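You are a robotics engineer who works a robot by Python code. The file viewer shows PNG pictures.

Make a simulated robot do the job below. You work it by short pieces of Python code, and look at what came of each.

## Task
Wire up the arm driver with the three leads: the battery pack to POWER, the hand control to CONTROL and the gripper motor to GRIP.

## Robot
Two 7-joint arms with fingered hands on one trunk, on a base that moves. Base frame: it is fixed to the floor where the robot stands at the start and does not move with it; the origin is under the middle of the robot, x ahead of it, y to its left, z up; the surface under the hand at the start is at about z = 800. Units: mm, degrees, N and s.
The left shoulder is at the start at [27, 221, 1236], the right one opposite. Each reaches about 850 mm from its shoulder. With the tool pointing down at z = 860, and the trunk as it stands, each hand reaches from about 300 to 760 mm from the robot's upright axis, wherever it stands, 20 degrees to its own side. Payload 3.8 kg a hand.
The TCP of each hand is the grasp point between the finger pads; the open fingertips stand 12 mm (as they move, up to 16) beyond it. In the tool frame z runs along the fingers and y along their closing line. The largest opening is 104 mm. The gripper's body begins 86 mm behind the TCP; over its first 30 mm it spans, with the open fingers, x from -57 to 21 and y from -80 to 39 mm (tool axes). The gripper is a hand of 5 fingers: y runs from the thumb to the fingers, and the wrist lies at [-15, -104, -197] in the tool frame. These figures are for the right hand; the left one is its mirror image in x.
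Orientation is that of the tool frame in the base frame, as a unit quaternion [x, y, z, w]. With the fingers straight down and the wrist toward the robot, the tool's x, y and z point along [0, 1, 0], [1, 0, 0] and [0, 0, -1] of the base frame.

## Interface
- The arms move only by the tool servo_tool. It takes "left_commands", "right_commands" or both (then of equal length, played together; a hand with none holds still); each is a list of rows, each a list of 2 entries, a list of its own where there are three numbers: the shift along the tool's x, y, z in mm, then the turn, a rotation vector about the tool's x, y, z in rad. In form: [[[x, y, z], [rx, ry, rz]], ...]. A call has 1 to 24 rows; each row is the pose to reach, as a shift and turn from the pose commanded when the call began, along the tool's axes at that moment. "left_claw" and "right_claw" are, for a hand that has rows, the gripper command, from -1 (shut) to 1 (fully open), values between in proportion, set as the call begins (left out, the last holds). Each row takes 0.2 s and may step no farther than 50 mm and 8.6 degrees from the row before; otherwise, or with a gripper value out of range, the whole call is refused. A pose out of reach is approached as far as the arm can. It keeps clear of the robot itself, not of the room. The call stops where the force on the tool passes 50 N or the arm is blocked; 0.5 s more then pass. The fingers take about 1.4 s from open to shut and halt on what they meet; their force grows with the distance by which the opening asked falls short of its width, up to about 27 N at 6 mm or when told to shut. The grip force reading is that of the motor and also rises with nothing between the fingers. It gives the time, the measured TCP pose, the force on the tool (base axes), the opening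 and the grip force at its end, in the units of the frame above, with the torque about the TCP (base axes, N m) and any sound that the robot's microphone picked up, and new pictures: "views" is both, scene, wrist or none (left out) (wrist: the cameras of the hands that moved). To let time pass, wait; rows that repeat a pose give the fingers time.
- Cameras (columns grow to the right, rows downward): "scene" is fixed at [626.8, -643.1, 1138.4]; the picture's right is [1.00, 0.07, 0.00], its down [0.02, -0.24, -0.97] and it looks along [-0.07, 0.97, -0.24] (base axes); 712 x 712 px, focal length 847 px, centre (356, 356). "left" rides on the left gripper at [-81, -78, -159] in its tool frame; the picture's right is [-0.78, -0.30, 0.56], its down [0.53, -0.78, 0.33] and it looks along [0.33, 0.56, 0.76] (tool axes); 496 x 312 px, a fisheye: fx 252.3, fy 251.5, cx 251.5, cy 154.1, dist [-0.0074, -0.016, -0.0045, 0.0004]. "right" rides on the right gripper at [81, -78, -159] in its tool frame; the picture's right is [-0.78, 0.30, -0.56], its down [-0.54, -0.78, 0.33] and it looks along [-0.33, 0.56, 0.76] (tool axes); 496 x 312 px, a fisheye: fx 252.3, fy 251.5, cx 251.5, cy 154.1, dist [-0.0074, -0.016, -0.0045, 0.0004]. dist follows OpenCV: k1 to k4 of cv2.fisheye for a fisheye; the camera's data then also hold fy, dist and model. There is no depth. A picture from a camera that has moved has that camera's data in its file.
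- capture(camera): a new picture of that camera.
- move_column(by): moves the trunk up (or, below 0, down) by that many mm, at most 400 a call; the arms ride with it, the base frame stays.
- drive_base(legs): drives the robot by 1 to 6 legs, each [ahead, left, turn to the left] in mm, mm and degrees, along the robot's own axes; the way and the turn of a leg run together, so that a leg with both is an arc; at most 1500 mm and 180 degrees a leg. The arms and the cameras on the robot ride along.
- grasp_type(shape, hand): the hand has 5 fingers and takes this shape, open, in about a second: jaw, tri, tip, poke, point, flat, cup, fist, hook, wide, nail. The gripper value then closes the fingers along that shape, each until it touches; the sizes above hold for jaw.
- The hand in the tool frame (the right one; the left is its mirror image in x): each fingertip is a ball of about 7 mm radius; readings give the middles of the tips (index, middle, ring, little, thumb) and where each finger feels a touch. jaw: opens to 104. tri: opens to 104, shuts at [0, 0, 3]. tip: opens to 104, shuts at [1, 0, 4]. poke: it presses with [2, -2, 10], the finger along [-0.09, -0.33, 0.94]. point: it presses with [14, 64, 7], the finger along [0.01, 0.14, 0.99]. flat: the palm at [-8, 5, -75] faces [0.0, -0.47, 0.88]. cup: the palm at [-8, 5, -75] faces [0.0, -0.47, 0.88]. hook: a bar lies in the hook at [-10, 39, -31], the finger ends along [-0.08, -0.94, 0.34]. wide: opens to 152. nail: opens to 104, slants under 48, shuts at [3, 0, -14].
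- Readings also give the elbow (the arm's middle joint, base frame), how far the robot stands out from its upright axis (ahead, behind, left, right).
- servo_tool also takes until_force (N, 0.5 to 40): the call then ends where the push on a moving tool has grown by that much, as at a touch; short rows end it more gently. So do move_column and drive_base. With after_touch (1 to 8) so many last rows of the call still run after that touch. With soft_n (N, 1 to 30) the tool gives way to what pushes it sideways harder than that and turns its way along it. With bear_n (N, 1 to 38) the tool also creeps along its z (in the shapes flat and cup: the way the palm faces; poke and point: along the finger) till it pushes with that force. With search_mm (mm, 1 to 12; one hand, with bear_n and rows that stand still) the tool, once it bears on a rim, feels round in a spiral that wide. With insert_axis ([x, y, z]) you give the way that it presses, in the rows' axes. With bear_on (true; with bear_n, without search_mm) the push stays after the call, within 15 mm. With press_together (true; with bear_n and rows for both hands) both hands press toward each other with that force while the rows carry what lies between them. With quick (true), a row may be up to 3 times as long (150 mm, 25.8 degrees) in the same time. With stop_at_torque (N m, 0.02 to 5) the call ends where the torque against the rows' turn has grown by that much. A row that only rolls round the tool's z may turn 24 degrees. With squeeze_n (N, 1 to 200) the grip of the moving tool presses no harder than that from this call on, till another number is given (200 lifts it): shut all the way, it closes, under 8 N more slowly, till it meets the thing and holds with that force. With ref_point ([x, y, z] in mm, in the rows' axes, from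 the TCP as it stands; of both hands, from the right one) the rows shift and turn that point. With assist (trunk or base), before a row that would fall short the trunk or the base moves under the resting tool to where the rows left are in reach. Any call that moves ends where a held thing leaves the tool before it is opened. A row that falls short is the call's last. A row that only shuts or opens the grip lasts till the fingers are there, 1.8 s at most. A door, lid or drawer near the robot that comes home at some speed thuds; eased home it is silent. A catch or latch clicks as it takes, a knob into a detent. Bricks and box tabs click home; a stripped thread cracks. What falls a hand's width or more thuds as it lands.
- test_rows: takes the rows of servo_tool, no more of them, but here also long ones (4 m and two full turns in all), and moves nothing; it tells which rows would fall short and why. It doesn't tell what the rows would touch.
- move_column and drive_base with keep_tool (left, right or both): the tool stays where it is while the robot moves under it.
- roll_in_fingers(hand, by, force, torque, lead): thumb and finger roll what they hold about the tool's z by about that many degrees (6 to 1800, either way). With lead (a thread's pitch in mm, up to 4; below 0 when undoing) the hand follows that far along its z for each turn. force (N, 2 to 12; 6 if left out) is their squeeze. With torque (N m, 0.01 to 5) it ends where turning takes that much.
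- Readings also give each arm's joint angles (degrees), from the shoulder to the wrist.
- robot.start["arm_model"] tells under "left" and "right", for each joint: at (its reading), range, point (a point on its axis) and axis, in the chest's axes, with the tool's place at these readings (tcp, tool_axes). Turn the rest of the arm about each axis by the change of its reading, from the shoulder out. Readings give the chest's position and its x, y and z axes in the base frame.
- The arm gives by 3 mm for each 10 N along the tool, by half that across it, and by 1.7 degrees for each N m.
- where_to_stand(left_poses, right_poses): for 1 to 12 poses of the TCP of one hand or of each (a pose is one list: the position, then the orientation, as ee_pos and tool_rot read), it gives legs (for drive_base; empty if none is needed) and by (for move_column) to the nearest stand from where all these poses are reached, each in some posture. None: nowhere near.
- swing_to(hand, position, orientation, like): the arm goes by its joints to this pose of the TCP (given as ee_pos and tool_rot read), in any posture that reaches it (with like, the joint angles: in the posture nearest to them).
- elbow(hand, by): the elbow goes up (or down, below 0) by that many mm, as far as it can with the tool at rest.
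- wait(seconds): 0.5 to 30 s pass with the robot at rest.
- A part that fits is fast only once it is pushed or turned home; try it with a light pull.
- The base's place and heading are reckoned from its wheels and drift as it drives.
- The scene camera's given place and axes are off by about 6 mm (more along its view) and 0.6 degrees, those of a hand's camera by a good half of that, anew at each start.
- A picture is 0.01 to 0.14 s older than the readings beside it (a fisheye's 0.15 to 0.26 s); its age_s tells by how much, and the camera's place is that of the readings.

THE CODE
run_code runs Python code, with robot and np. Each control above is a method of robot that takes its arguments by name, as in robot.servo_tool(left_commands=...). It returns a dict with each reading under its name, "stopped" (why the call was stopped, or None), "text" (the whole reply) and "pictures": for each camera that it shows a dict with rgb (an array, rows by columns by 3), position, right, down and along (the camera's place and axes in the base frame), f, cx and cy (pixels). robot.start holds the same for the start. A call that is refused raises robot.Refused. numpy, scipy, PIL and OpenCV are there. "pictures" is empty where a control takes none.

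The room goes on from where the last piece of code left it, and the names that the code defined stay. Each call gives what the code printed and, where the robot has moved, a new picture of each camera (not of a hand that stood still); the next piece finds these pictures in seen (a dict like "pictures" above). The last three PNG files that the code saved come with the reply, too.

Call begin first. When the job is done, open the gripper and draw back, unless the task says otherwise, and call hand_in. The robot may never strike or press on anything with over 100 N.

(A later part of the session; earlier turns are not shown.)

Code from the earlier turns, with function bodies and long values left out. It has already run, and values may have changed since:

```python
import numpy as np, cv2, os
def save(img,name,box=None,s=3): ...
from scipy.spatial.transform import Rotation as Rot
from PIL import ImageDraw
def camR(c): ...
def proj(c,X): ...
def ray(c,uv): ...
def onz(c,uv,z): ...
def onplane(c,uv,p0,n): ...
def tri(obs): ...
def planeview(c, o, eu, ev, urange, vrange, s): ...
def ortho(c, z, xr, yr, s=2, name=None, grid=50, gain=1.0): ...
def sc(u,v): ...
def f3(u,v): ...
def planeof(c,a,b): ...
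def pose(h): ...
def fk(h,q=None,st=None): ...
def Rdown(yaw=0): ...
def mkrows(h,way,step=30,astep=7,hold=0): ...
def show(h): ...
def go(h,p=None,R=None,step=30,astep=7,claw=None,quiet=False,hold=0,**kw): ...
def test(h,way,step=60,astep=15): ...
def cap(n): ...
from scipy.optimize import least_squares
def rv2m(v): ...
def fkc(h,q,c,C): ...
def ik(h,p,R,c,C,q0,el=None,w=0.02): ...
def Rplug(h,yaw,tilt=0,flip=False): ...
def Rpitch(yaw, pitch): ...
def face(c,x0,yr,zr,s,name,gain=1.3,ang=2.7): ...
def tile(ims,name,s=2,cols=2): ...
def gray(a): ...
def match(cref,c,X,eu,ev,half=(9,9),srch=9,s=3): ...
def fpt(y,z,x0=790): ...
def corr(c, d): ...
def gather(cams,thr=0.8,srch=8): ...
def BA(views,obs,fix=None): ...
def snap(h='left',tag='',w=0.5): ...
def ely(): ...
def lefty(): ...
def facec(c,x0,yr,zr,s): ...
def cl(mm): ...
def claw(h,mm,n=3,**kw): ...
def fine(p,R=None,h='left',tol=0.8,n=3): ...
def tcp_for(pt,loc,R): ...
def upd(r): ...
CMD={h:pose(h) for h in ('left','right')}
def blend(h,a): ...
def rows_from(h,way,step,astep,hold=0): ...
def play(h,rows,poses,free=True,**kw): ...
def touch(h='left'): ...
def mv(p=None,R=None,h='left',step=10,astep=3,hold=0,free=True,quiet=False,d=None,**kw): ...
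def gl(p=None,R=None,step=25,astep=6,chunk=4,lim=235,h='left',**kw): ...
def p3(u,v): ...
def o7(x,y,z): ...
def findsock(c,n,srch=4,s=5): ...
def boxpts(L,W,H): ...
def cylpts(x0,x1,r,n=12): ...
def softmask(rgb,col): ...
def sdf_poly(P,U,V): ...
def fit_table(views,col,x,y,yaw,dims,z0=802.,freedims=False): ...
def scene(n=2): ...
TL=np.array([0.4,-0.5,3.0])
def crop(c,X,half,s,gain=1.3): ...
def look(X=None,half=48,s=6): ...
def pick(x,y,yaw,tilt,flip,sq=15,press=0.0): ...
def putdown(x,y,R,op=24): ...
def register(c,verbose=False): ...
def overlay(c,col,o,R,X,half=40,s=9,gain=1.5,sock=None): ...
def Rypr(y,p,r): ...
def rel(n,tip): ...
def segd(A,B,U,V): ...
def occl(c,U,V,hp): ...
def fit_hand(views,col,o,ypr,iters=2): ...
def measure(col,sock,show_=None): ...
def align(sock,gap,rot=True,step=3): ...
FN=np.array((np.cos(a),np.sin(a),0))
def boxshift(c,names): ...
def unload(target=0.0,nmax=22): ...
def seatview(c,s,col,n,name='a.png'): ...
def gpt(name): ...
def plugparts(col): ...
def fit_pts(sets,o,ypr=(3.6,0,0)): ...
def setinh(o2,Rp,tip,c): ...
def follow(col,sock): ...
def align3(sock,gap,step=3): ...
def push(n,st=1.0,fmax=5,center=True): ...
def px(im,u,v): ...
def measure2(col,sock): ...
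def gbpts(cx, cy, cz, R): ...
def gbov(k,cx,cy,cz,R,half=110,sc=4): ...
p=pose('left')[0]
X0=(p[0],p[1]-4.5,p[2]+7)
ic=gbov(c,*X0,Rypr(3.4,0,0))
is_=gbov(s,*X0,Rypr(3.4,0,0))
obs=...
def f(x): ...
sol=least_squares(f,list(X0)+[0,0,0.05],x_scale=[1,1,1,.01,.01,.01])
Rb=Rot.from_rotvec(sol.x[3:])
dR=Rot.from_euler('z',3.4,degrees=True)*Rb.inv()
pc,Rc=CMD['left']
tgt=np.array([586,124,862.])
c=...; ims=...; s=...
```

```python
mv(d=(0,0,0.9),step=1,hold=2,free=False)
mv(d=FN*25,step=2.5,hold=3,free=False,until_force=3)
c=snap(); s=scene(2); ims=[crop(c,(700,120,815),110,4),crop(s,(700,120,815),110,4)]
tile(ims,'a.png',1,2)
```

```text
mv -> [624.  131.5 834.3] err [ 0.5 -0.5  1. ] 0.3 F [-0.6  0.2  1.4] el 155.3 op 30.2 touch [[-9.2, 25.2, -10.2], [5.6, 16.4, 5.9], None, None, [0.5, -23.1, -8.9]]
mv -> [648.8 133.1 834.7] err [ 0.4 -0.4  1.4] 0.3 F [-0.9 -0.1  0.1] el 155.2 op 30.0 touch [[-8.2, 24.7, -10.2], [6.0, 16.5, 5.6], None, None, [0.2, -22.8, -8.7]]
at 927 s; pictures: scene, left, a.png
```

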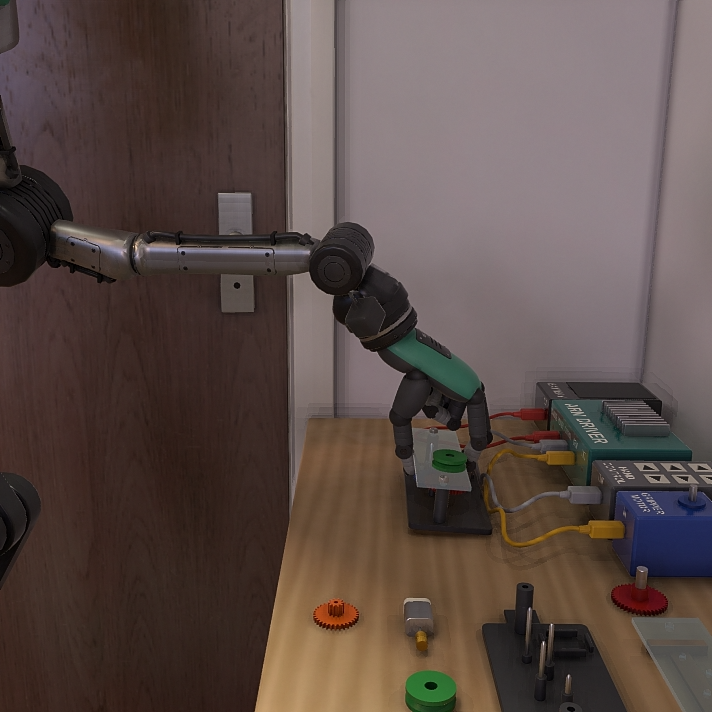

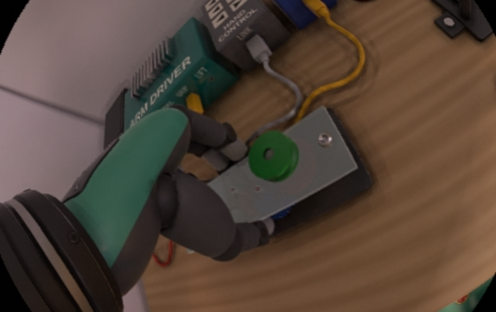

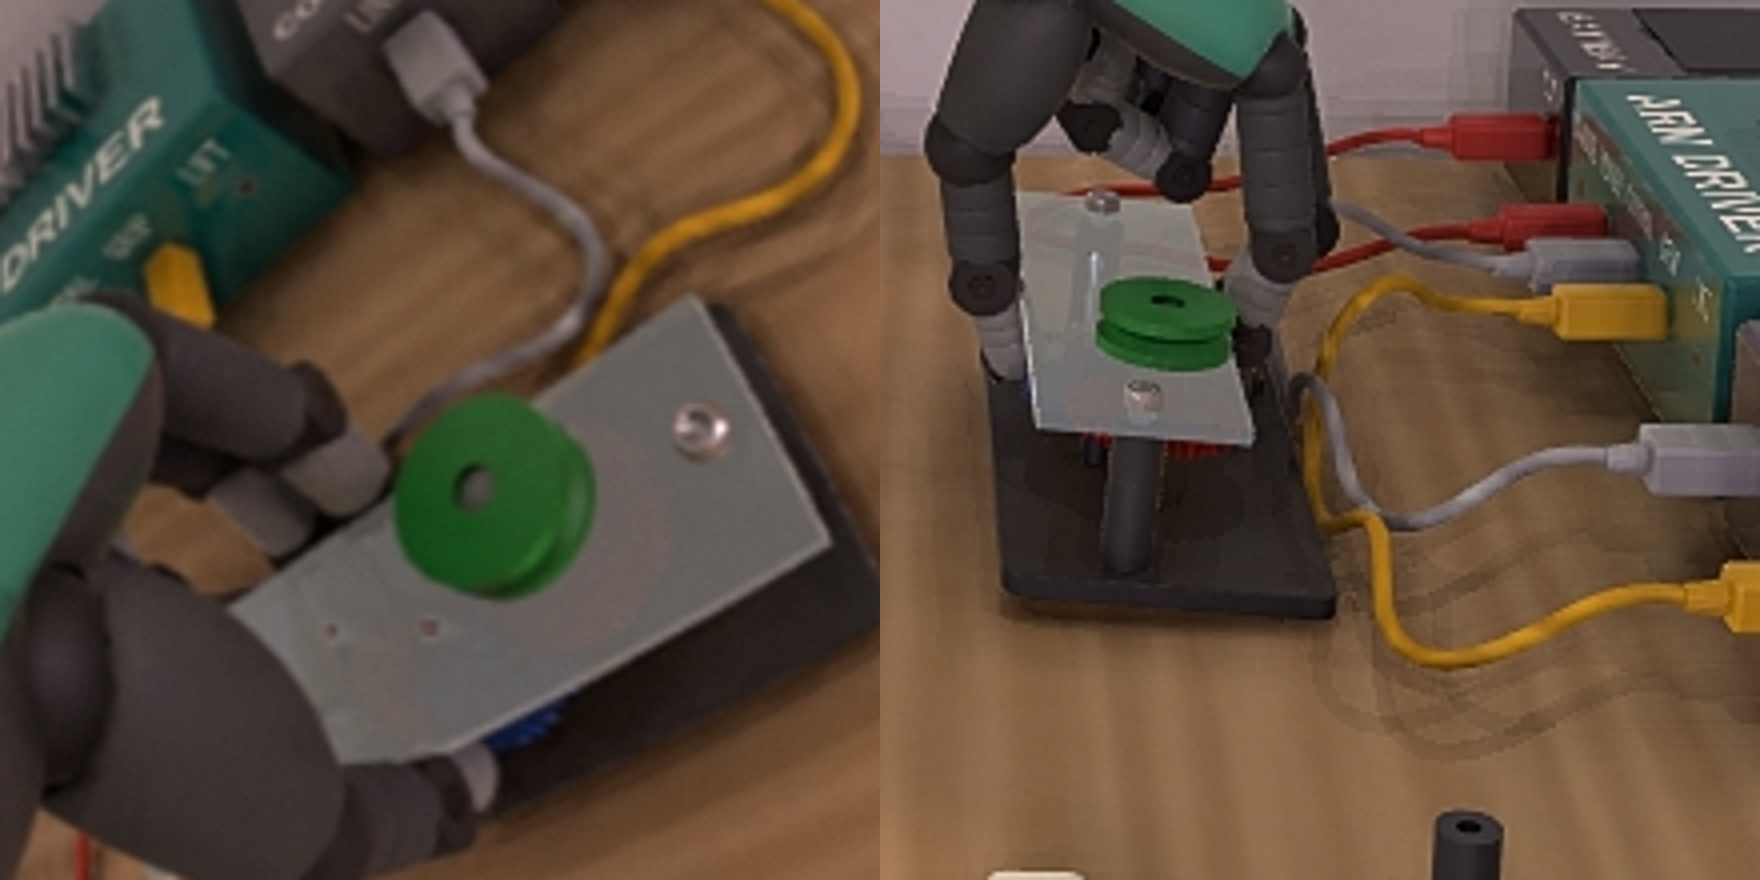

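```python
mv(d=(0,0,-0.5),step=1,hold=1,free=False)
for o in (33,38,44,50,56): claw('left',o,n=3)
s1=scene(2)
mv(d=(0,0,40),step=3,hold=1,until_force=2)
gl((690,185,925),Rpitch(3.4,1),step=12,chunk=3,lim=205)
c1=register(snap(),True)
gl((740,200,935),Rpitch(25,-5),step=12,astep=5,chunk=3,lim=205)
c2=register(snap(),True); s=scene(3)
tile([crop(c1,(715,120,815),110,4),crop(c2,(715,120,815),110,4),crop(s1,(715,120,815),110,4),crop(s,(715,120,815),110,4)],'a.png',1,2)
```

```text
mv -> [648.6 133.1 834.3] err [ 0.2 -0.4  1.5] 0.3 F [-0.3  0.2  1.9] el 154.3 op 30.0 touch [[-8.9, 24.6, -9.7], [5.8, 16.0, 7.5], None, None, [0.5, -22.6, -9.2]]
claw 33 open 32.3 gf 0.1 tips [[-7.9, 21.8, 3.6], [8.9, 19.0, 2.5], [25.0, -3.8, -65.9], [36.8, -6.2, -71.2], [-0.6, -26.2, 3.5]] [('left_touch', [[-9.3, 24.3, -11.0], [5.3, 15.6, 7.8], None, None, [0.3, -23.3, -7.9]])]
claw 38 open 38.1 gf 0.0 tips [[-8.1, 23.4, 2.5], [8.7, 24.4, 2.5], [25.0, -3.8, -65.9], [36.8, -6.2, -71.2], [-0.5, -26.9, 2.5]] [('left_touch', [None, [4.7, 21.0, 10.6], None, None, [-0.2, -22.6, -6.9]])]
claw 44 open 45.0 gf 0.1 tips [[-8.1, 27.4, 4.0], [9.5, 29.1, 4.2], [24.5, -8.1, -57.4], [37.7, -7.9, -64.7], [0.4, -29.8, 3.8]] []
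claw 50 open 49.6 gf 0.0 tips [[-8.5, 31.9, 4.0], [9.2, 31.8, 4.4], [24.4, -7.1, -55.8], [36.0, -8.6, -61.6], [0.0, -33.1, 3.4]] []
claw 56 open 54.6 gf 0.1 tips [[-8.2, 35.3, 3.7], [10.0, 34.7, 4.1], [24.4, -7.1, -55.8], [36.0, -8.6, -61.6], [-0.5, -35.7, 3.2]] []
mv -> [649.3 133.6 872.4] err [ 0.9  0.1 -0.4] 0.3 F [-0.5  0.6 -0.3] el 162.3 op 54.6 touch None
left p [690.  184.  926.2] elb [ 255.1  193.1 1079.1] q [ -3.9  29.2   5.8 105.5  26.2 -64.    6.6] F [-0.4  0.1 -0.2] open 54.6 gf 0.1
   err [ 0.  -1.   1.2] 0.25 leftmost 256 touch None
reg ['b1', 'b2', 'b3', 'b4', 'b5', 'b6', 'hand', 'ver', 'gm'] [-0.2 -0.  -0. ] res 0.075
left p [741.1 197.7 936.3] elb [ 334.   159.4 1079.3] q [ 13.2  23.1   1.3  92.7   9.8 -76.5  24.8] F [-0.2  0.2 -0.1] open 54.4 gf 0.0
   err [ 1.1 -2.3  1.3] 0.34 leftmost 268 touch None
reg ['b1', 'b2', 'b3', 'b4', 'b5', 'b6', 'hand', 'dri', 'ver', 'gm'] [-0.8 -0.2 -0.1] res 0.05
at 942 s; pictures: scene, left, a.png
```

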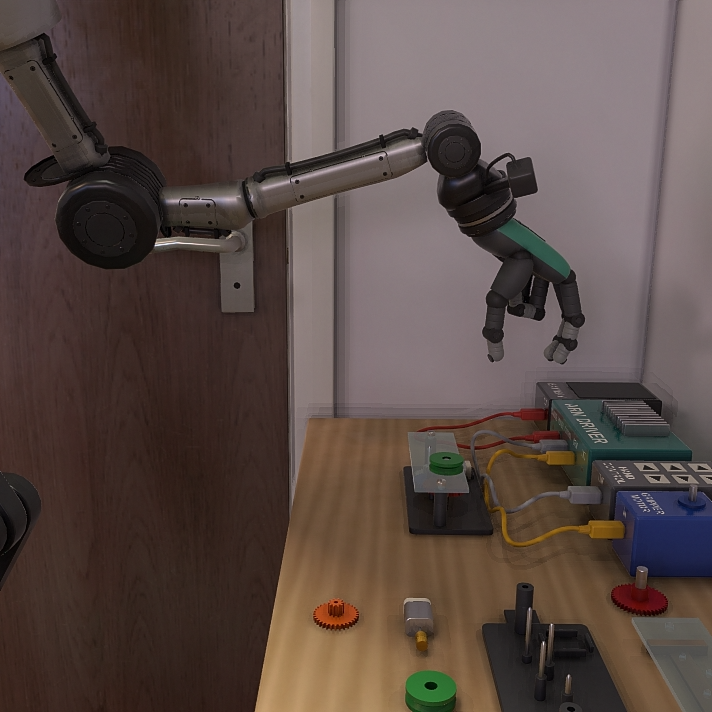

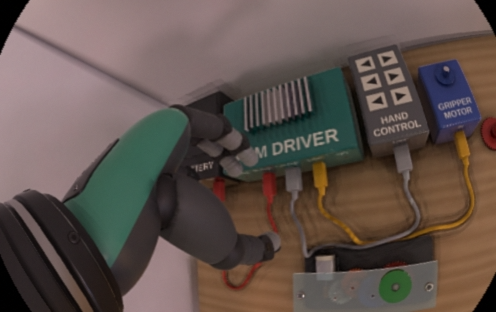

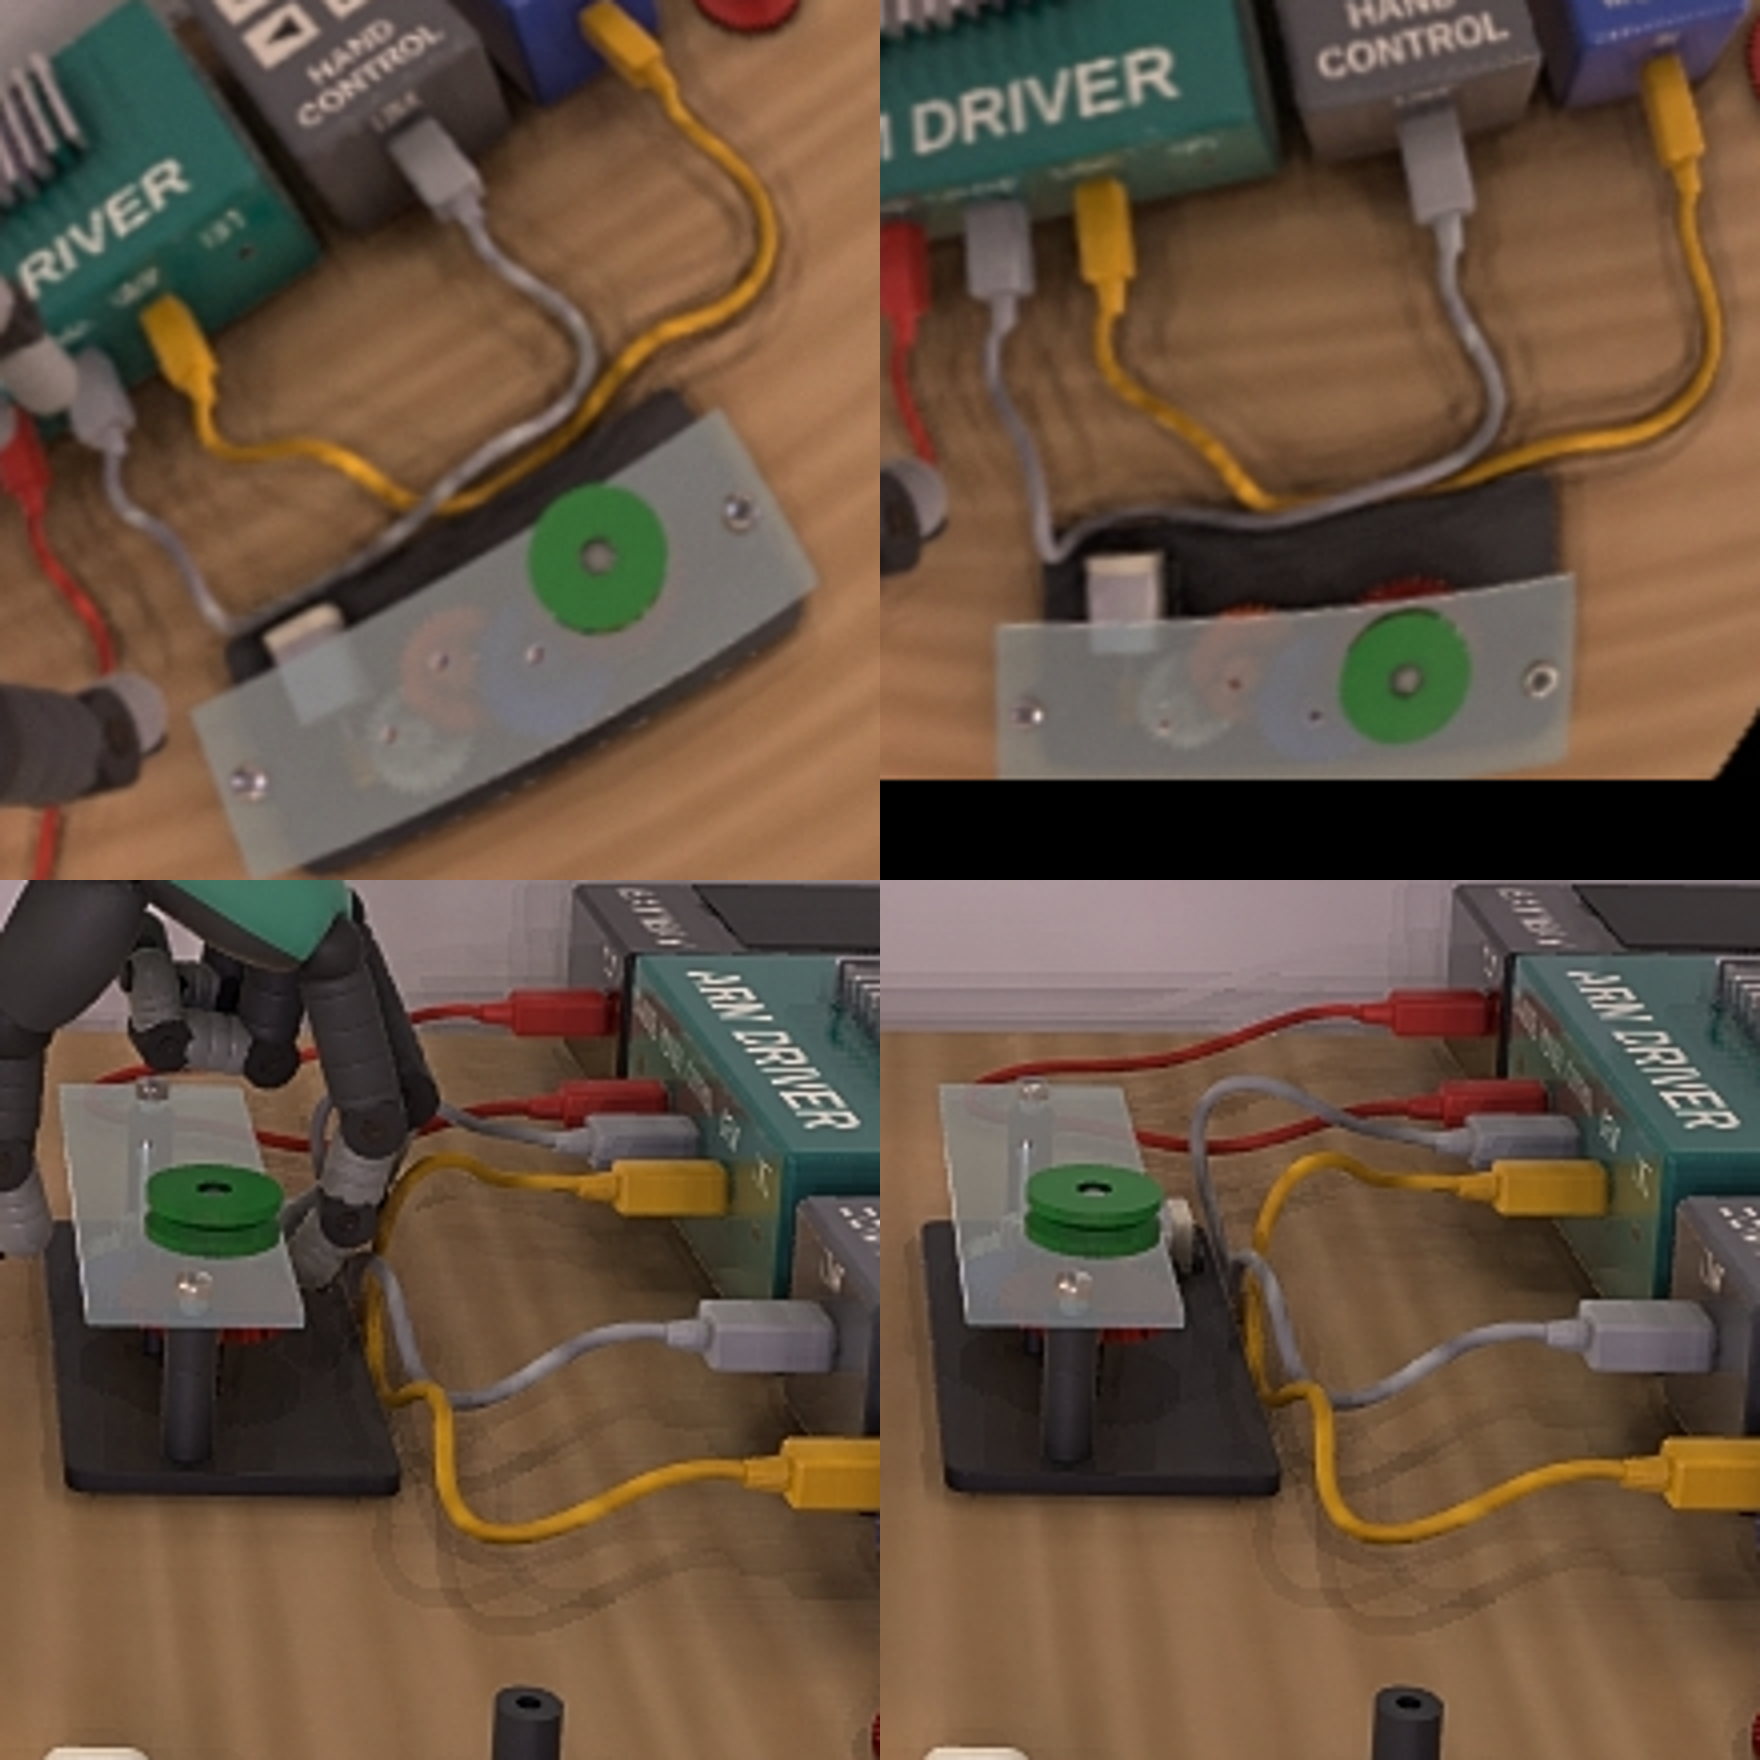

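```python
from scipy.interpolate import splprep,splev
X0=(715,120,815); i1=crop(c1,X0,110,4); i2=crop(c2,X0,110,4); i3=crop(s,X0,110,4)
def curve(im,pts,du=0,dv=0,n=300):
    P=np.array([px(im,u-du,v-dv) for u,v in pts]); tck,_=splprep(P.T,s=0,k=2); return np.array(splev(np.linspace(0,1,n),tck)).T
def trace(A,others,zr=(801,860),n=24):
    out=[]
    for uv in A[np.linspace(0,len(A)-1,n).astype(int)]:
        best=None
        for z in np.arange(*zr,0.5):
            X=onz(c1,uv,z); e=sum(w*np.min(np.linalg.norm(B-proj(k,X),axis=1))**2 for k,B,w in others)
            if best is None or e<best[0]: best=(e,X)
        out.append(np.r_[best[1],np.sqrt(best[0])])
    return np.array(out)
gA=curve(i1,[(475,235),(510,280),(560,310),(590,360),(570,410),(510,445),(450,485),(410,525),(350,570),(290,605),(230,630),(200,590),(170,540),(125,505),(112,460)])
gB=curve(i2,[(1450,250),(1460,320),(1495,380),(1485,440),(1430,475),(1360,500),(1290,520),(1220,515),(1150,512),(1090,525),(1055,555),(1035,490),(1020,420),(995,370),(1000,320)],880)
gC=curve(i3,[(1545,1332),(1490,1340),(1420,1375),(1350,1405),(1300,1385),(1280,1320),(1260,1270),(1238,1260),(1232,1295),(1215,1230),(1198,1140),(1215,1095),(1260,1082),(1340,1120),(1400,1138)],880,880)
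yA=curve(i1,[(672,100),(720,150),(765,210),(760,280),(700,320),(645,345),(605,395),(560,440),(500,482),(440,508),(380,485),(320,448),(260,450),(215,440),(203,400)])
yB=curve(i2,[(1688,195),(1700,270),(1712,350),(1680,410),(1600,437),(1520,455),(1450,485),(1380,498),(1290,505),(1245,485),(1190,430),(1130,395),(1105,360),(1110,310)],880)
yC=curve(i3,[(1610,1472),(1530,1485),(1450,1525),(1380,1532),(1332,1490),(1322,1420),(1305,1392),(1270,1395),(1252,1340),(1258,1260),(1280,1190),(1330,1160),(1390,1183),(1455,1185)],880,880)
print(trace(gA,[(c2,gB,1),(s,gC,0.5)]).round(1)); print(trace(yA,[(c2,yB,1),(s,yC,0.5)]).round(1))
for uv in ((192,712),(722,410),(818,580)): print(onz(c1,px(i1,*uv),844.3))
```

```text
[[757.9  83.6 829.5   1.2]
 [747.7  83.2 826.5   1.1]
 [738.8  79.4 823.5   1. ]
 [730.5  73.8 820.5   1.1]
 [721.   71.2 816.5   0.5]
 [711.9  74.1 814.5   0.3]
 [705.6  82.5 814.    0.9]
 [703.3  92.4 815.5   0.7]
 [701.4 102.6 823.5   0.9]
 [699.  112.1 830.    0.2]
 [697.7 121.5 829.5   1.3]
 [696.  131.  825.5   0.4]
 [695.9 141.6 817.    0.7]
 [696.9 153.5 807.5   0.5]
 [697.5 165.3 801.5   0.3]
 [696.9 176.2 801.    0.7]
 [695.7 188.2 801.    0.7]
 [688.7 191.2 825.5   0.6]
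 [690.7 188.7 845.5   0.3]
 [699.7 188.5 851.    0.7]
 [710.7 191.4 849.    0.5]
 [726.5 202.9 836.    1.7]
 [740.7 210.9 829.5   0.5]
 [750.3 207.5 834.5   5.4]]
[[762.1  11.4 829.5   0.3]
 [750.5  10.  828.5   0.7]
 [740.3   7.5 825.    0.6]
 [730.6   4.6 820.    0.4]
 [720.9   5.9 816.    0.4]
 [711.4  13.  814.5   1.1]
 [707.2  22.8 813.    2.2]
 [707.9  34.8 812.5   0.3]
 [707.8  47.6 818.    0.4]
 [707.4  58.9 821.    0.5]
 [704.5  68.6 818.5   1.2]
 [702.   78.2 814.    0.4]
 [700.6  88.4 810.    1. ]
 [698.7  99.  810.5   1.1]
 [698.2 109.8 809.5   0.5]
 [697.5 120.9 810.5   0.6]
 [699.2 130.4 815.5   0.1]
 [702.4 135.8 831.    1.2]
 [707.7 139.8 843.    0.4]
 [715.5 144.7 846.5   0.7]
 [722.7 154.2 843.    0.1]
 [730.8 166.4 837.    1.7]
 [743.9 177.8 828.    0.9]
 [755.  175.6 831.    1.4]]
[668.2 202.9 844.3]
[675.2  53.2 844.3]
[628.9  51.4 844.3]
at 942 s; pictures: none, as the robot has not moved
```

```python
r=upd(robot.grasp_type(shape='tip',hand='left')); claw('left',15)
Rc_=Rpitch(3,-15)
gl(tcp_for((701,120,885),TL,Rc_),Rc_,step=12,astep=5,chunk=3,lim=205)
mv(tcp_for((701,120,850),TL,Rc_),Rc_,step=5,hold=2,until_force=2)
c,s,i1=look((700,120,835),55,7)
mv(tcp_for((701,120,823),TL,Rc_),Rc_,step=3,hold=2,until_force=1.5)
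c,s,i2=look((700,120,835),55,7)
tile(i1+i2,'a.png',1,2)
```

```text
claw 15 open 15.3 gf 0.0 tips [[-1.0, 13.9, 4.1], [9.6, -3.9, -47.4], [24.4, -7.1, -55.8], [36.0, -8.4, -61.2], [0.2, -14.7, 1.6]] []
left p [700.  118.3 887. ] elb [ 323.6  159.6 1072.9] q [ 11.2  22.7  -6.2  92.1  20.1 -78.4   9.5] F [-0.5 -0.3 -0.1] open 13.4 gf 0.0
   err [-2.3 -1.4 -0.8] 0.35 leftmost 221 touch None
mv -> [702.5 121.6 852.9] err [0.2 1.9 0.1] 0.3 F [-0.1  0.  -0.3] el 153.2 op 13.4 touch None
mv -> [703.1 120.6 826.1] err [0.8 0.9 0.3] 0.3 F [ 0.1  0.1 -0.1] el 145.4 op 13.4 touch None
at 954 s; pictures: scene, left, a.png
```

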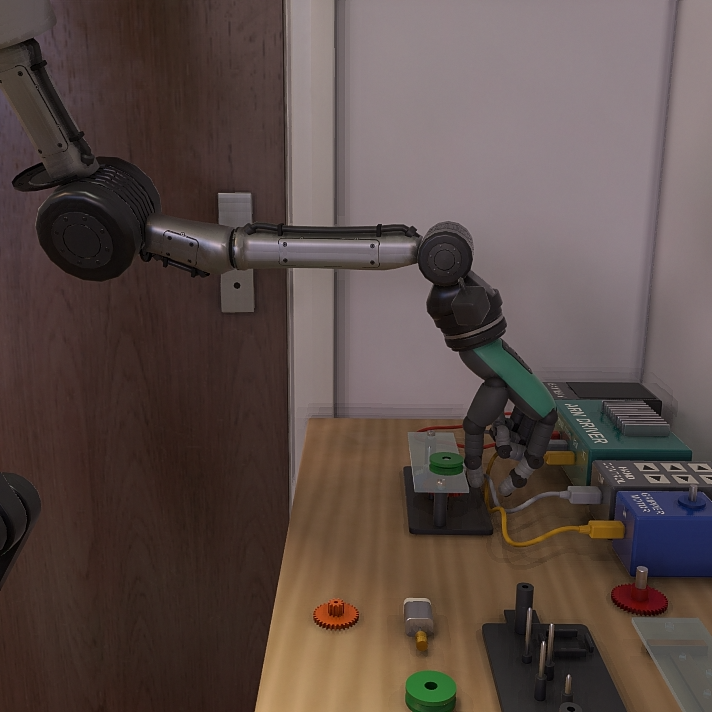

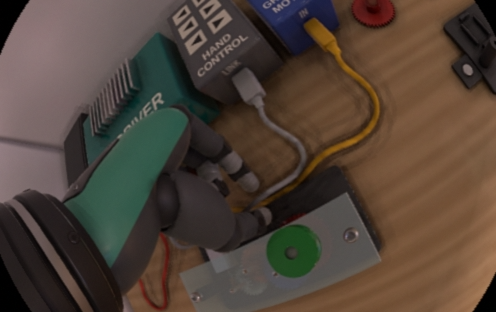

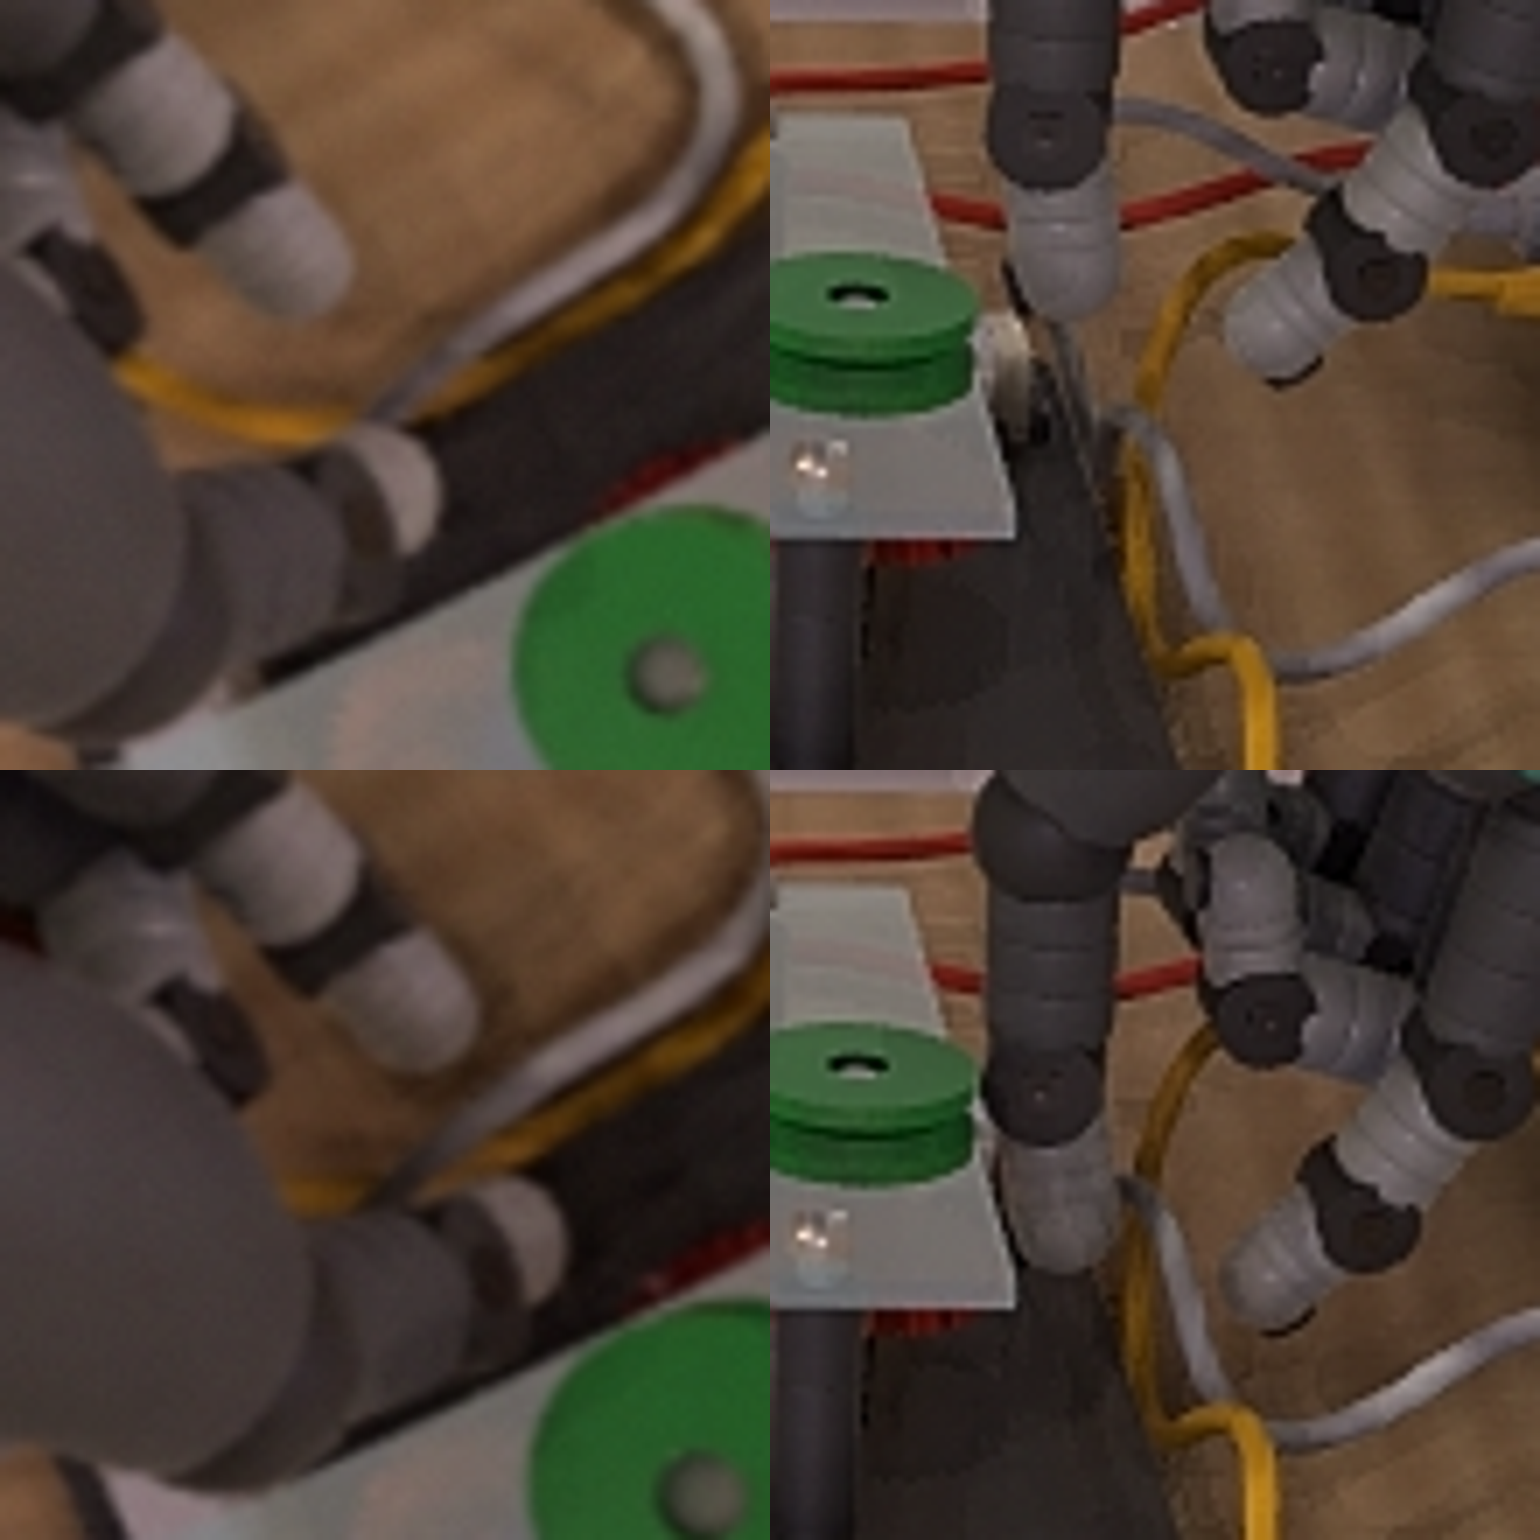

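```python
mv(tcp_for((700.5,117,821.5),TL,Rc_),Rc_,step=1.5,hold=2,until_force=1.5)
claw('left',None,n=5,squeeze_n=5)
c,s,i1=look((700,125,840),70,5)
mv(d=(10,3,25),step=3,hold=2,until_force=2)
c,s,i2=look((700,125,840),70,5)
tile(i1+i2,'a.png',1,2)
```

```text
mv -> [702.8 117.4 823.3] err [ 1.   0.7 -1. ] 0.3 F [ 0.2 -0.4 -0. ] el 143.3 op 13.4 touch None
claw None open 0.0 gf 5.3 tips [[-2.0, 3.2, 3.8], [8.9, -4.5, -53.7], [25.4, -6.8, -62.2], [35.7, -6.8, -68.2], [-0.5, -6.5, 3.3]] []
mv -> [712.3 120.1 848.8] err [ 0.3  0.3 -0.3] 0.3 F [ 0.5 -0.3 -0.2] el 147.6 op 0.0 touch None
at 961 s; pictures: scene, left, a.png
```

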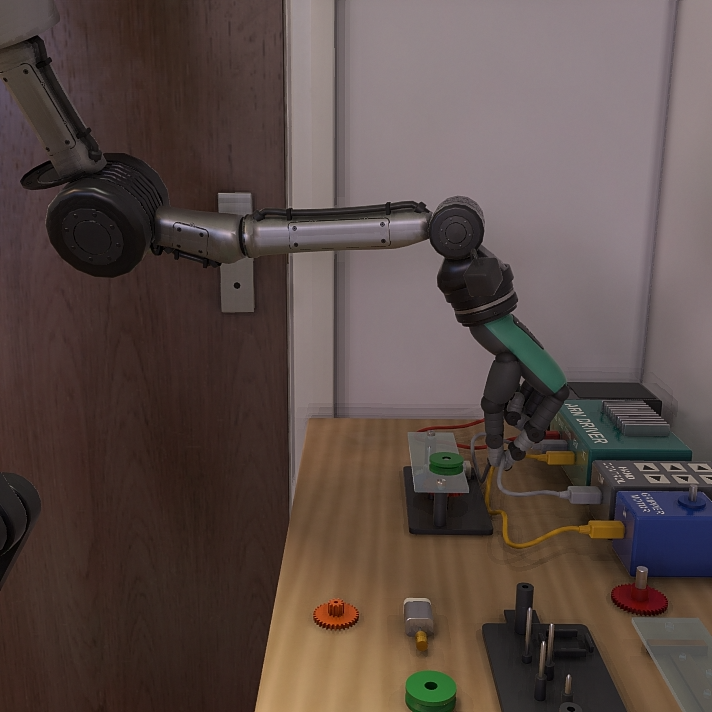

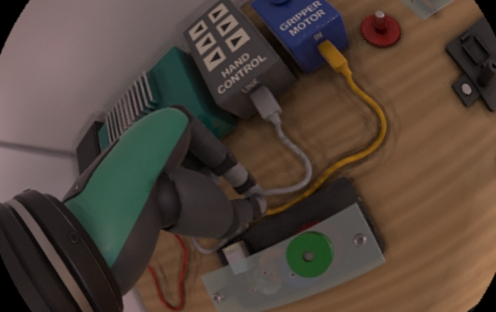

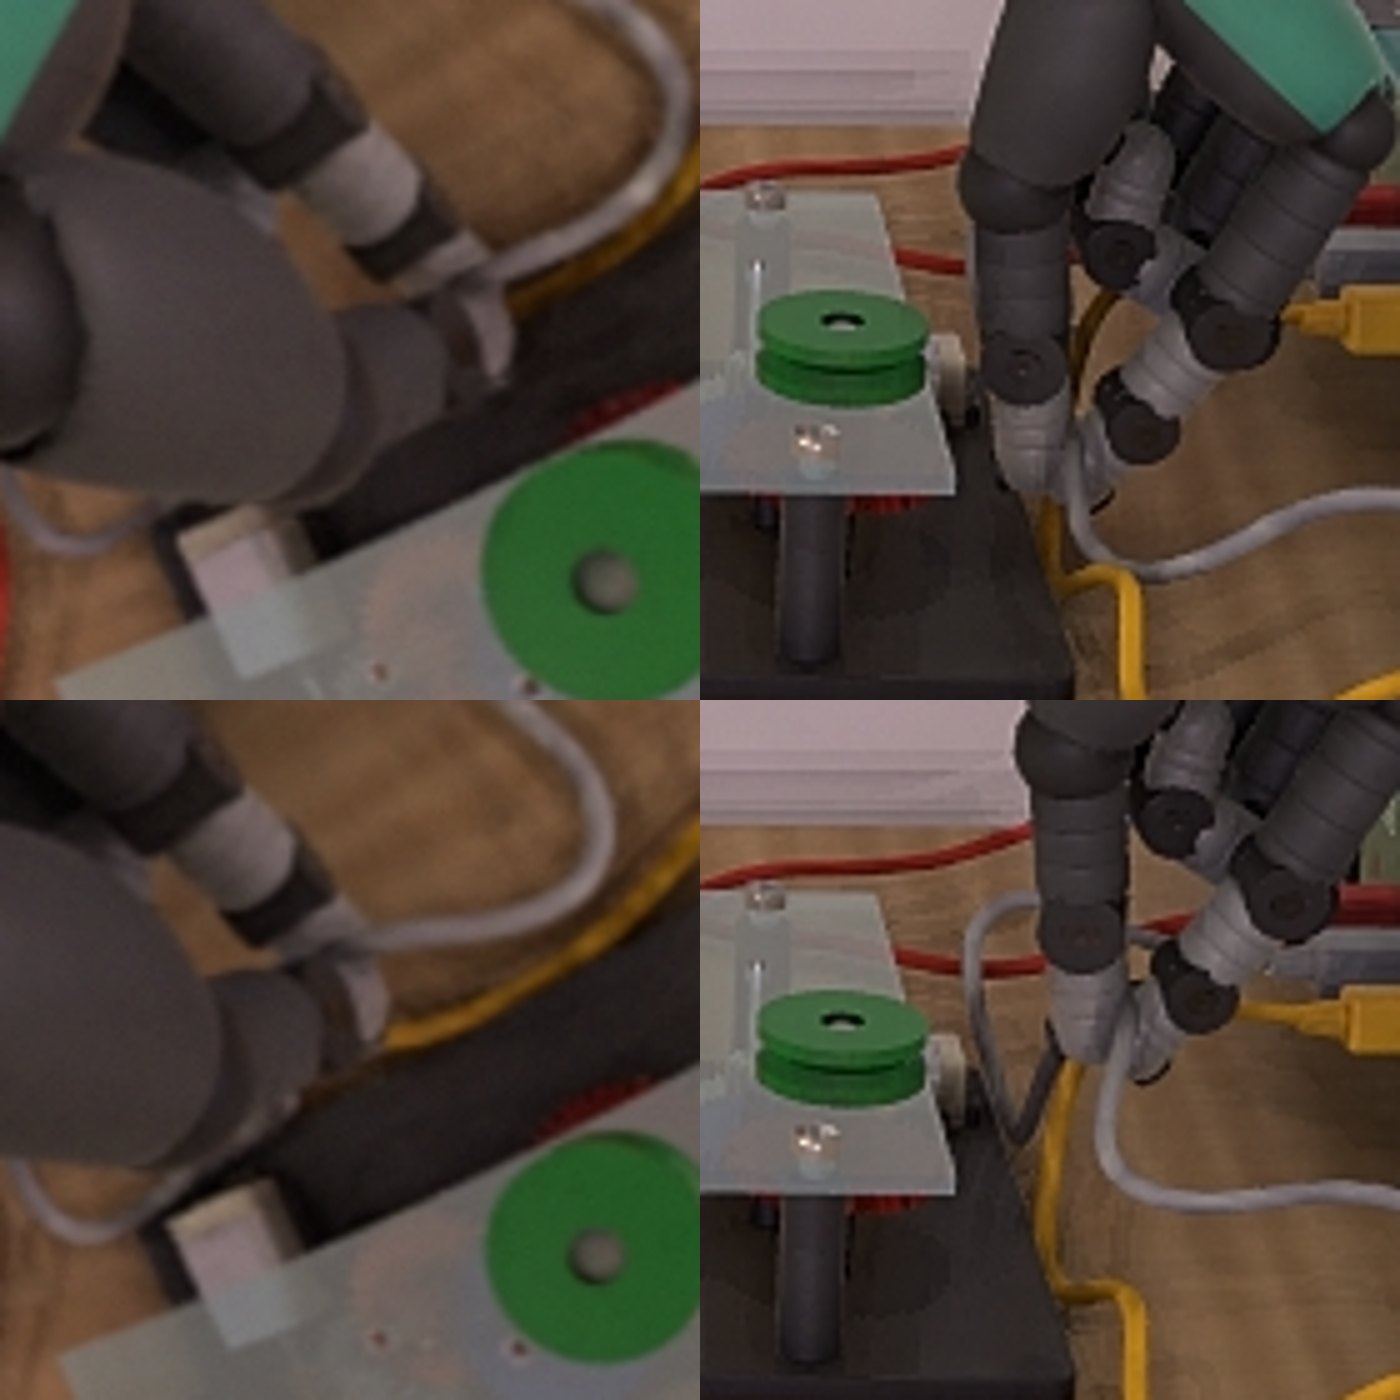

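```python
mv(tcp_for((715,142,880),TL,Rc_),Rc_,step=4,hold=2,until_force=1.8)
c,s,i1=look((700,140,860),80,5)
mv(tcp_for((705,148,912),TL,Rc_),Rc_,step=4,hold=2,until_force=1.8)
c,s,i2=look((700,140,860),80,5)
tile(i1+i2,'a.png',1,2)
```

```text
mv -> [715.9 140.9 882.4] err [-0.4 -0.8 -0.4] 0.2 F [ 0.2 -0.5 -0.3] el 159.4 op 0.0 touch None
STOPPED: stopped in row 5 (left hand): the force on the tool changed by as much as was asked; the commanded pose now lies on the row's line, as far along as the tool got
mv -> [712.6 142.6 896.1] err [  6.3  -5.1 -18.7] 0.2 F [ 0.4 -0.4 -1.2] el 165.8 op 0.0 touch None
at 966 s; pictures: scene, left, a.png
```

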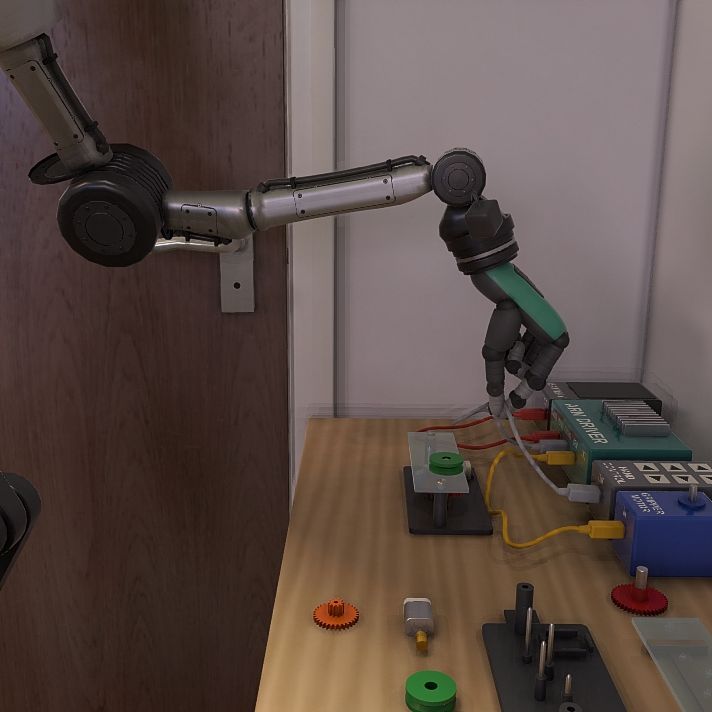

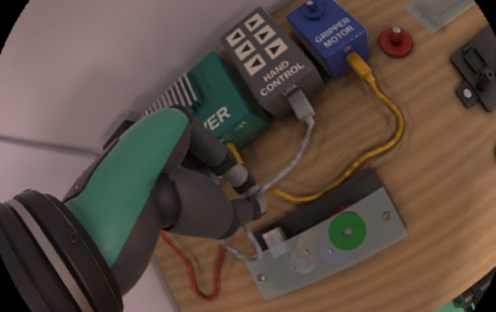

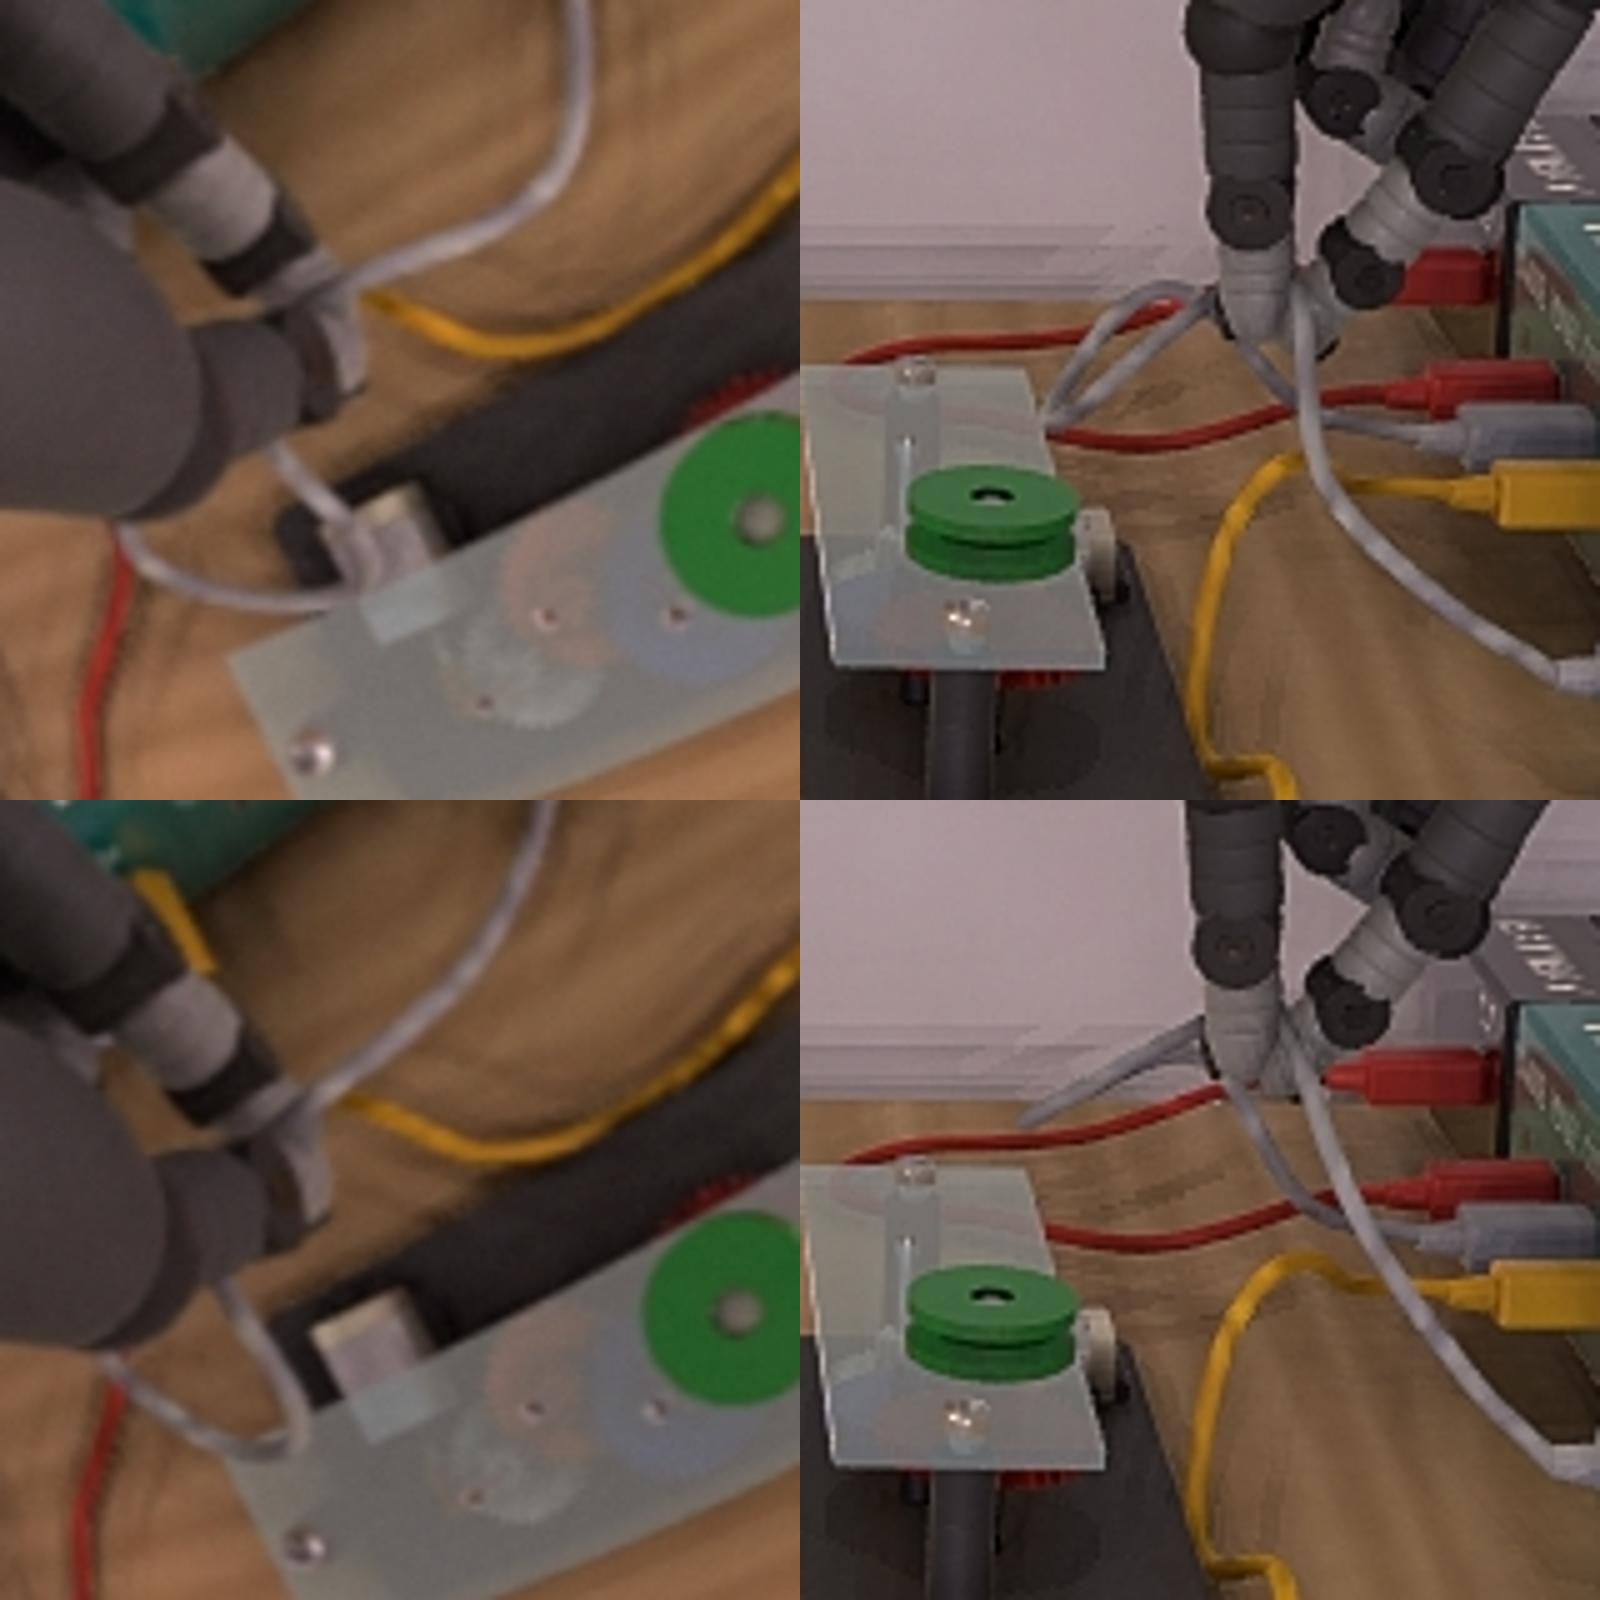

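```python
mv(tcp_for((702,132,884),TL,Rc_),Rc_,step=3,hold=1,until_force=2.5)
mv(tcp_for((686,124,860),TL,Rc_),Rc_,step=3,hold=2,until_force=1.8)
c,s,i1=look((690,140,850),80,5)
claw('left',8,n=3); claw('left',18,n=3)
mv(d=(4,0,35),step=3,hold=2,until_force=2)
c,s,i2=look((690,140,850),80,5)
tile(i1+i2,'a.png',1,2)
```

```text
mv -> [704.5 133.5 886.8] err [1.2 1.8 0. ] 0.2 F [-0.2 -0.1 -0.6] el 163.9 op 0.0 touch None
mv -> [687.4 124.  860.8] err [ 0.1  0.3 -2. ] 0.2 F [-0.  -0.1  0.3] el 160.7 op 0.0 touch None
claw 8 open 10.9 gf 0.1 tips [[-1.8, 10.8, 5.0], [9.0, -3.8, -46.8], [24.9, -7.2, -55.9], [36.0, -8.0, -62.2], [-0.2, -11.7, 2.6]] []
claw 18 open 19.9 gf 0.1 tips [[0.7, 16.2, 3.7], [9.0, -3.8, -46.8], [24.9, -7.2, -55.9], [36.0, -8.0, -62.2], [0.2, -17.2, 3.0]] []
mv -> [692.9 123.4 896.7] err [ 1.6 -0.3 -0.7] 0.1 F [-0.5  0.4 -0.4] el 162.0 op 19.9 touch None
at 977 s; pictures: scene, left, a.png
```

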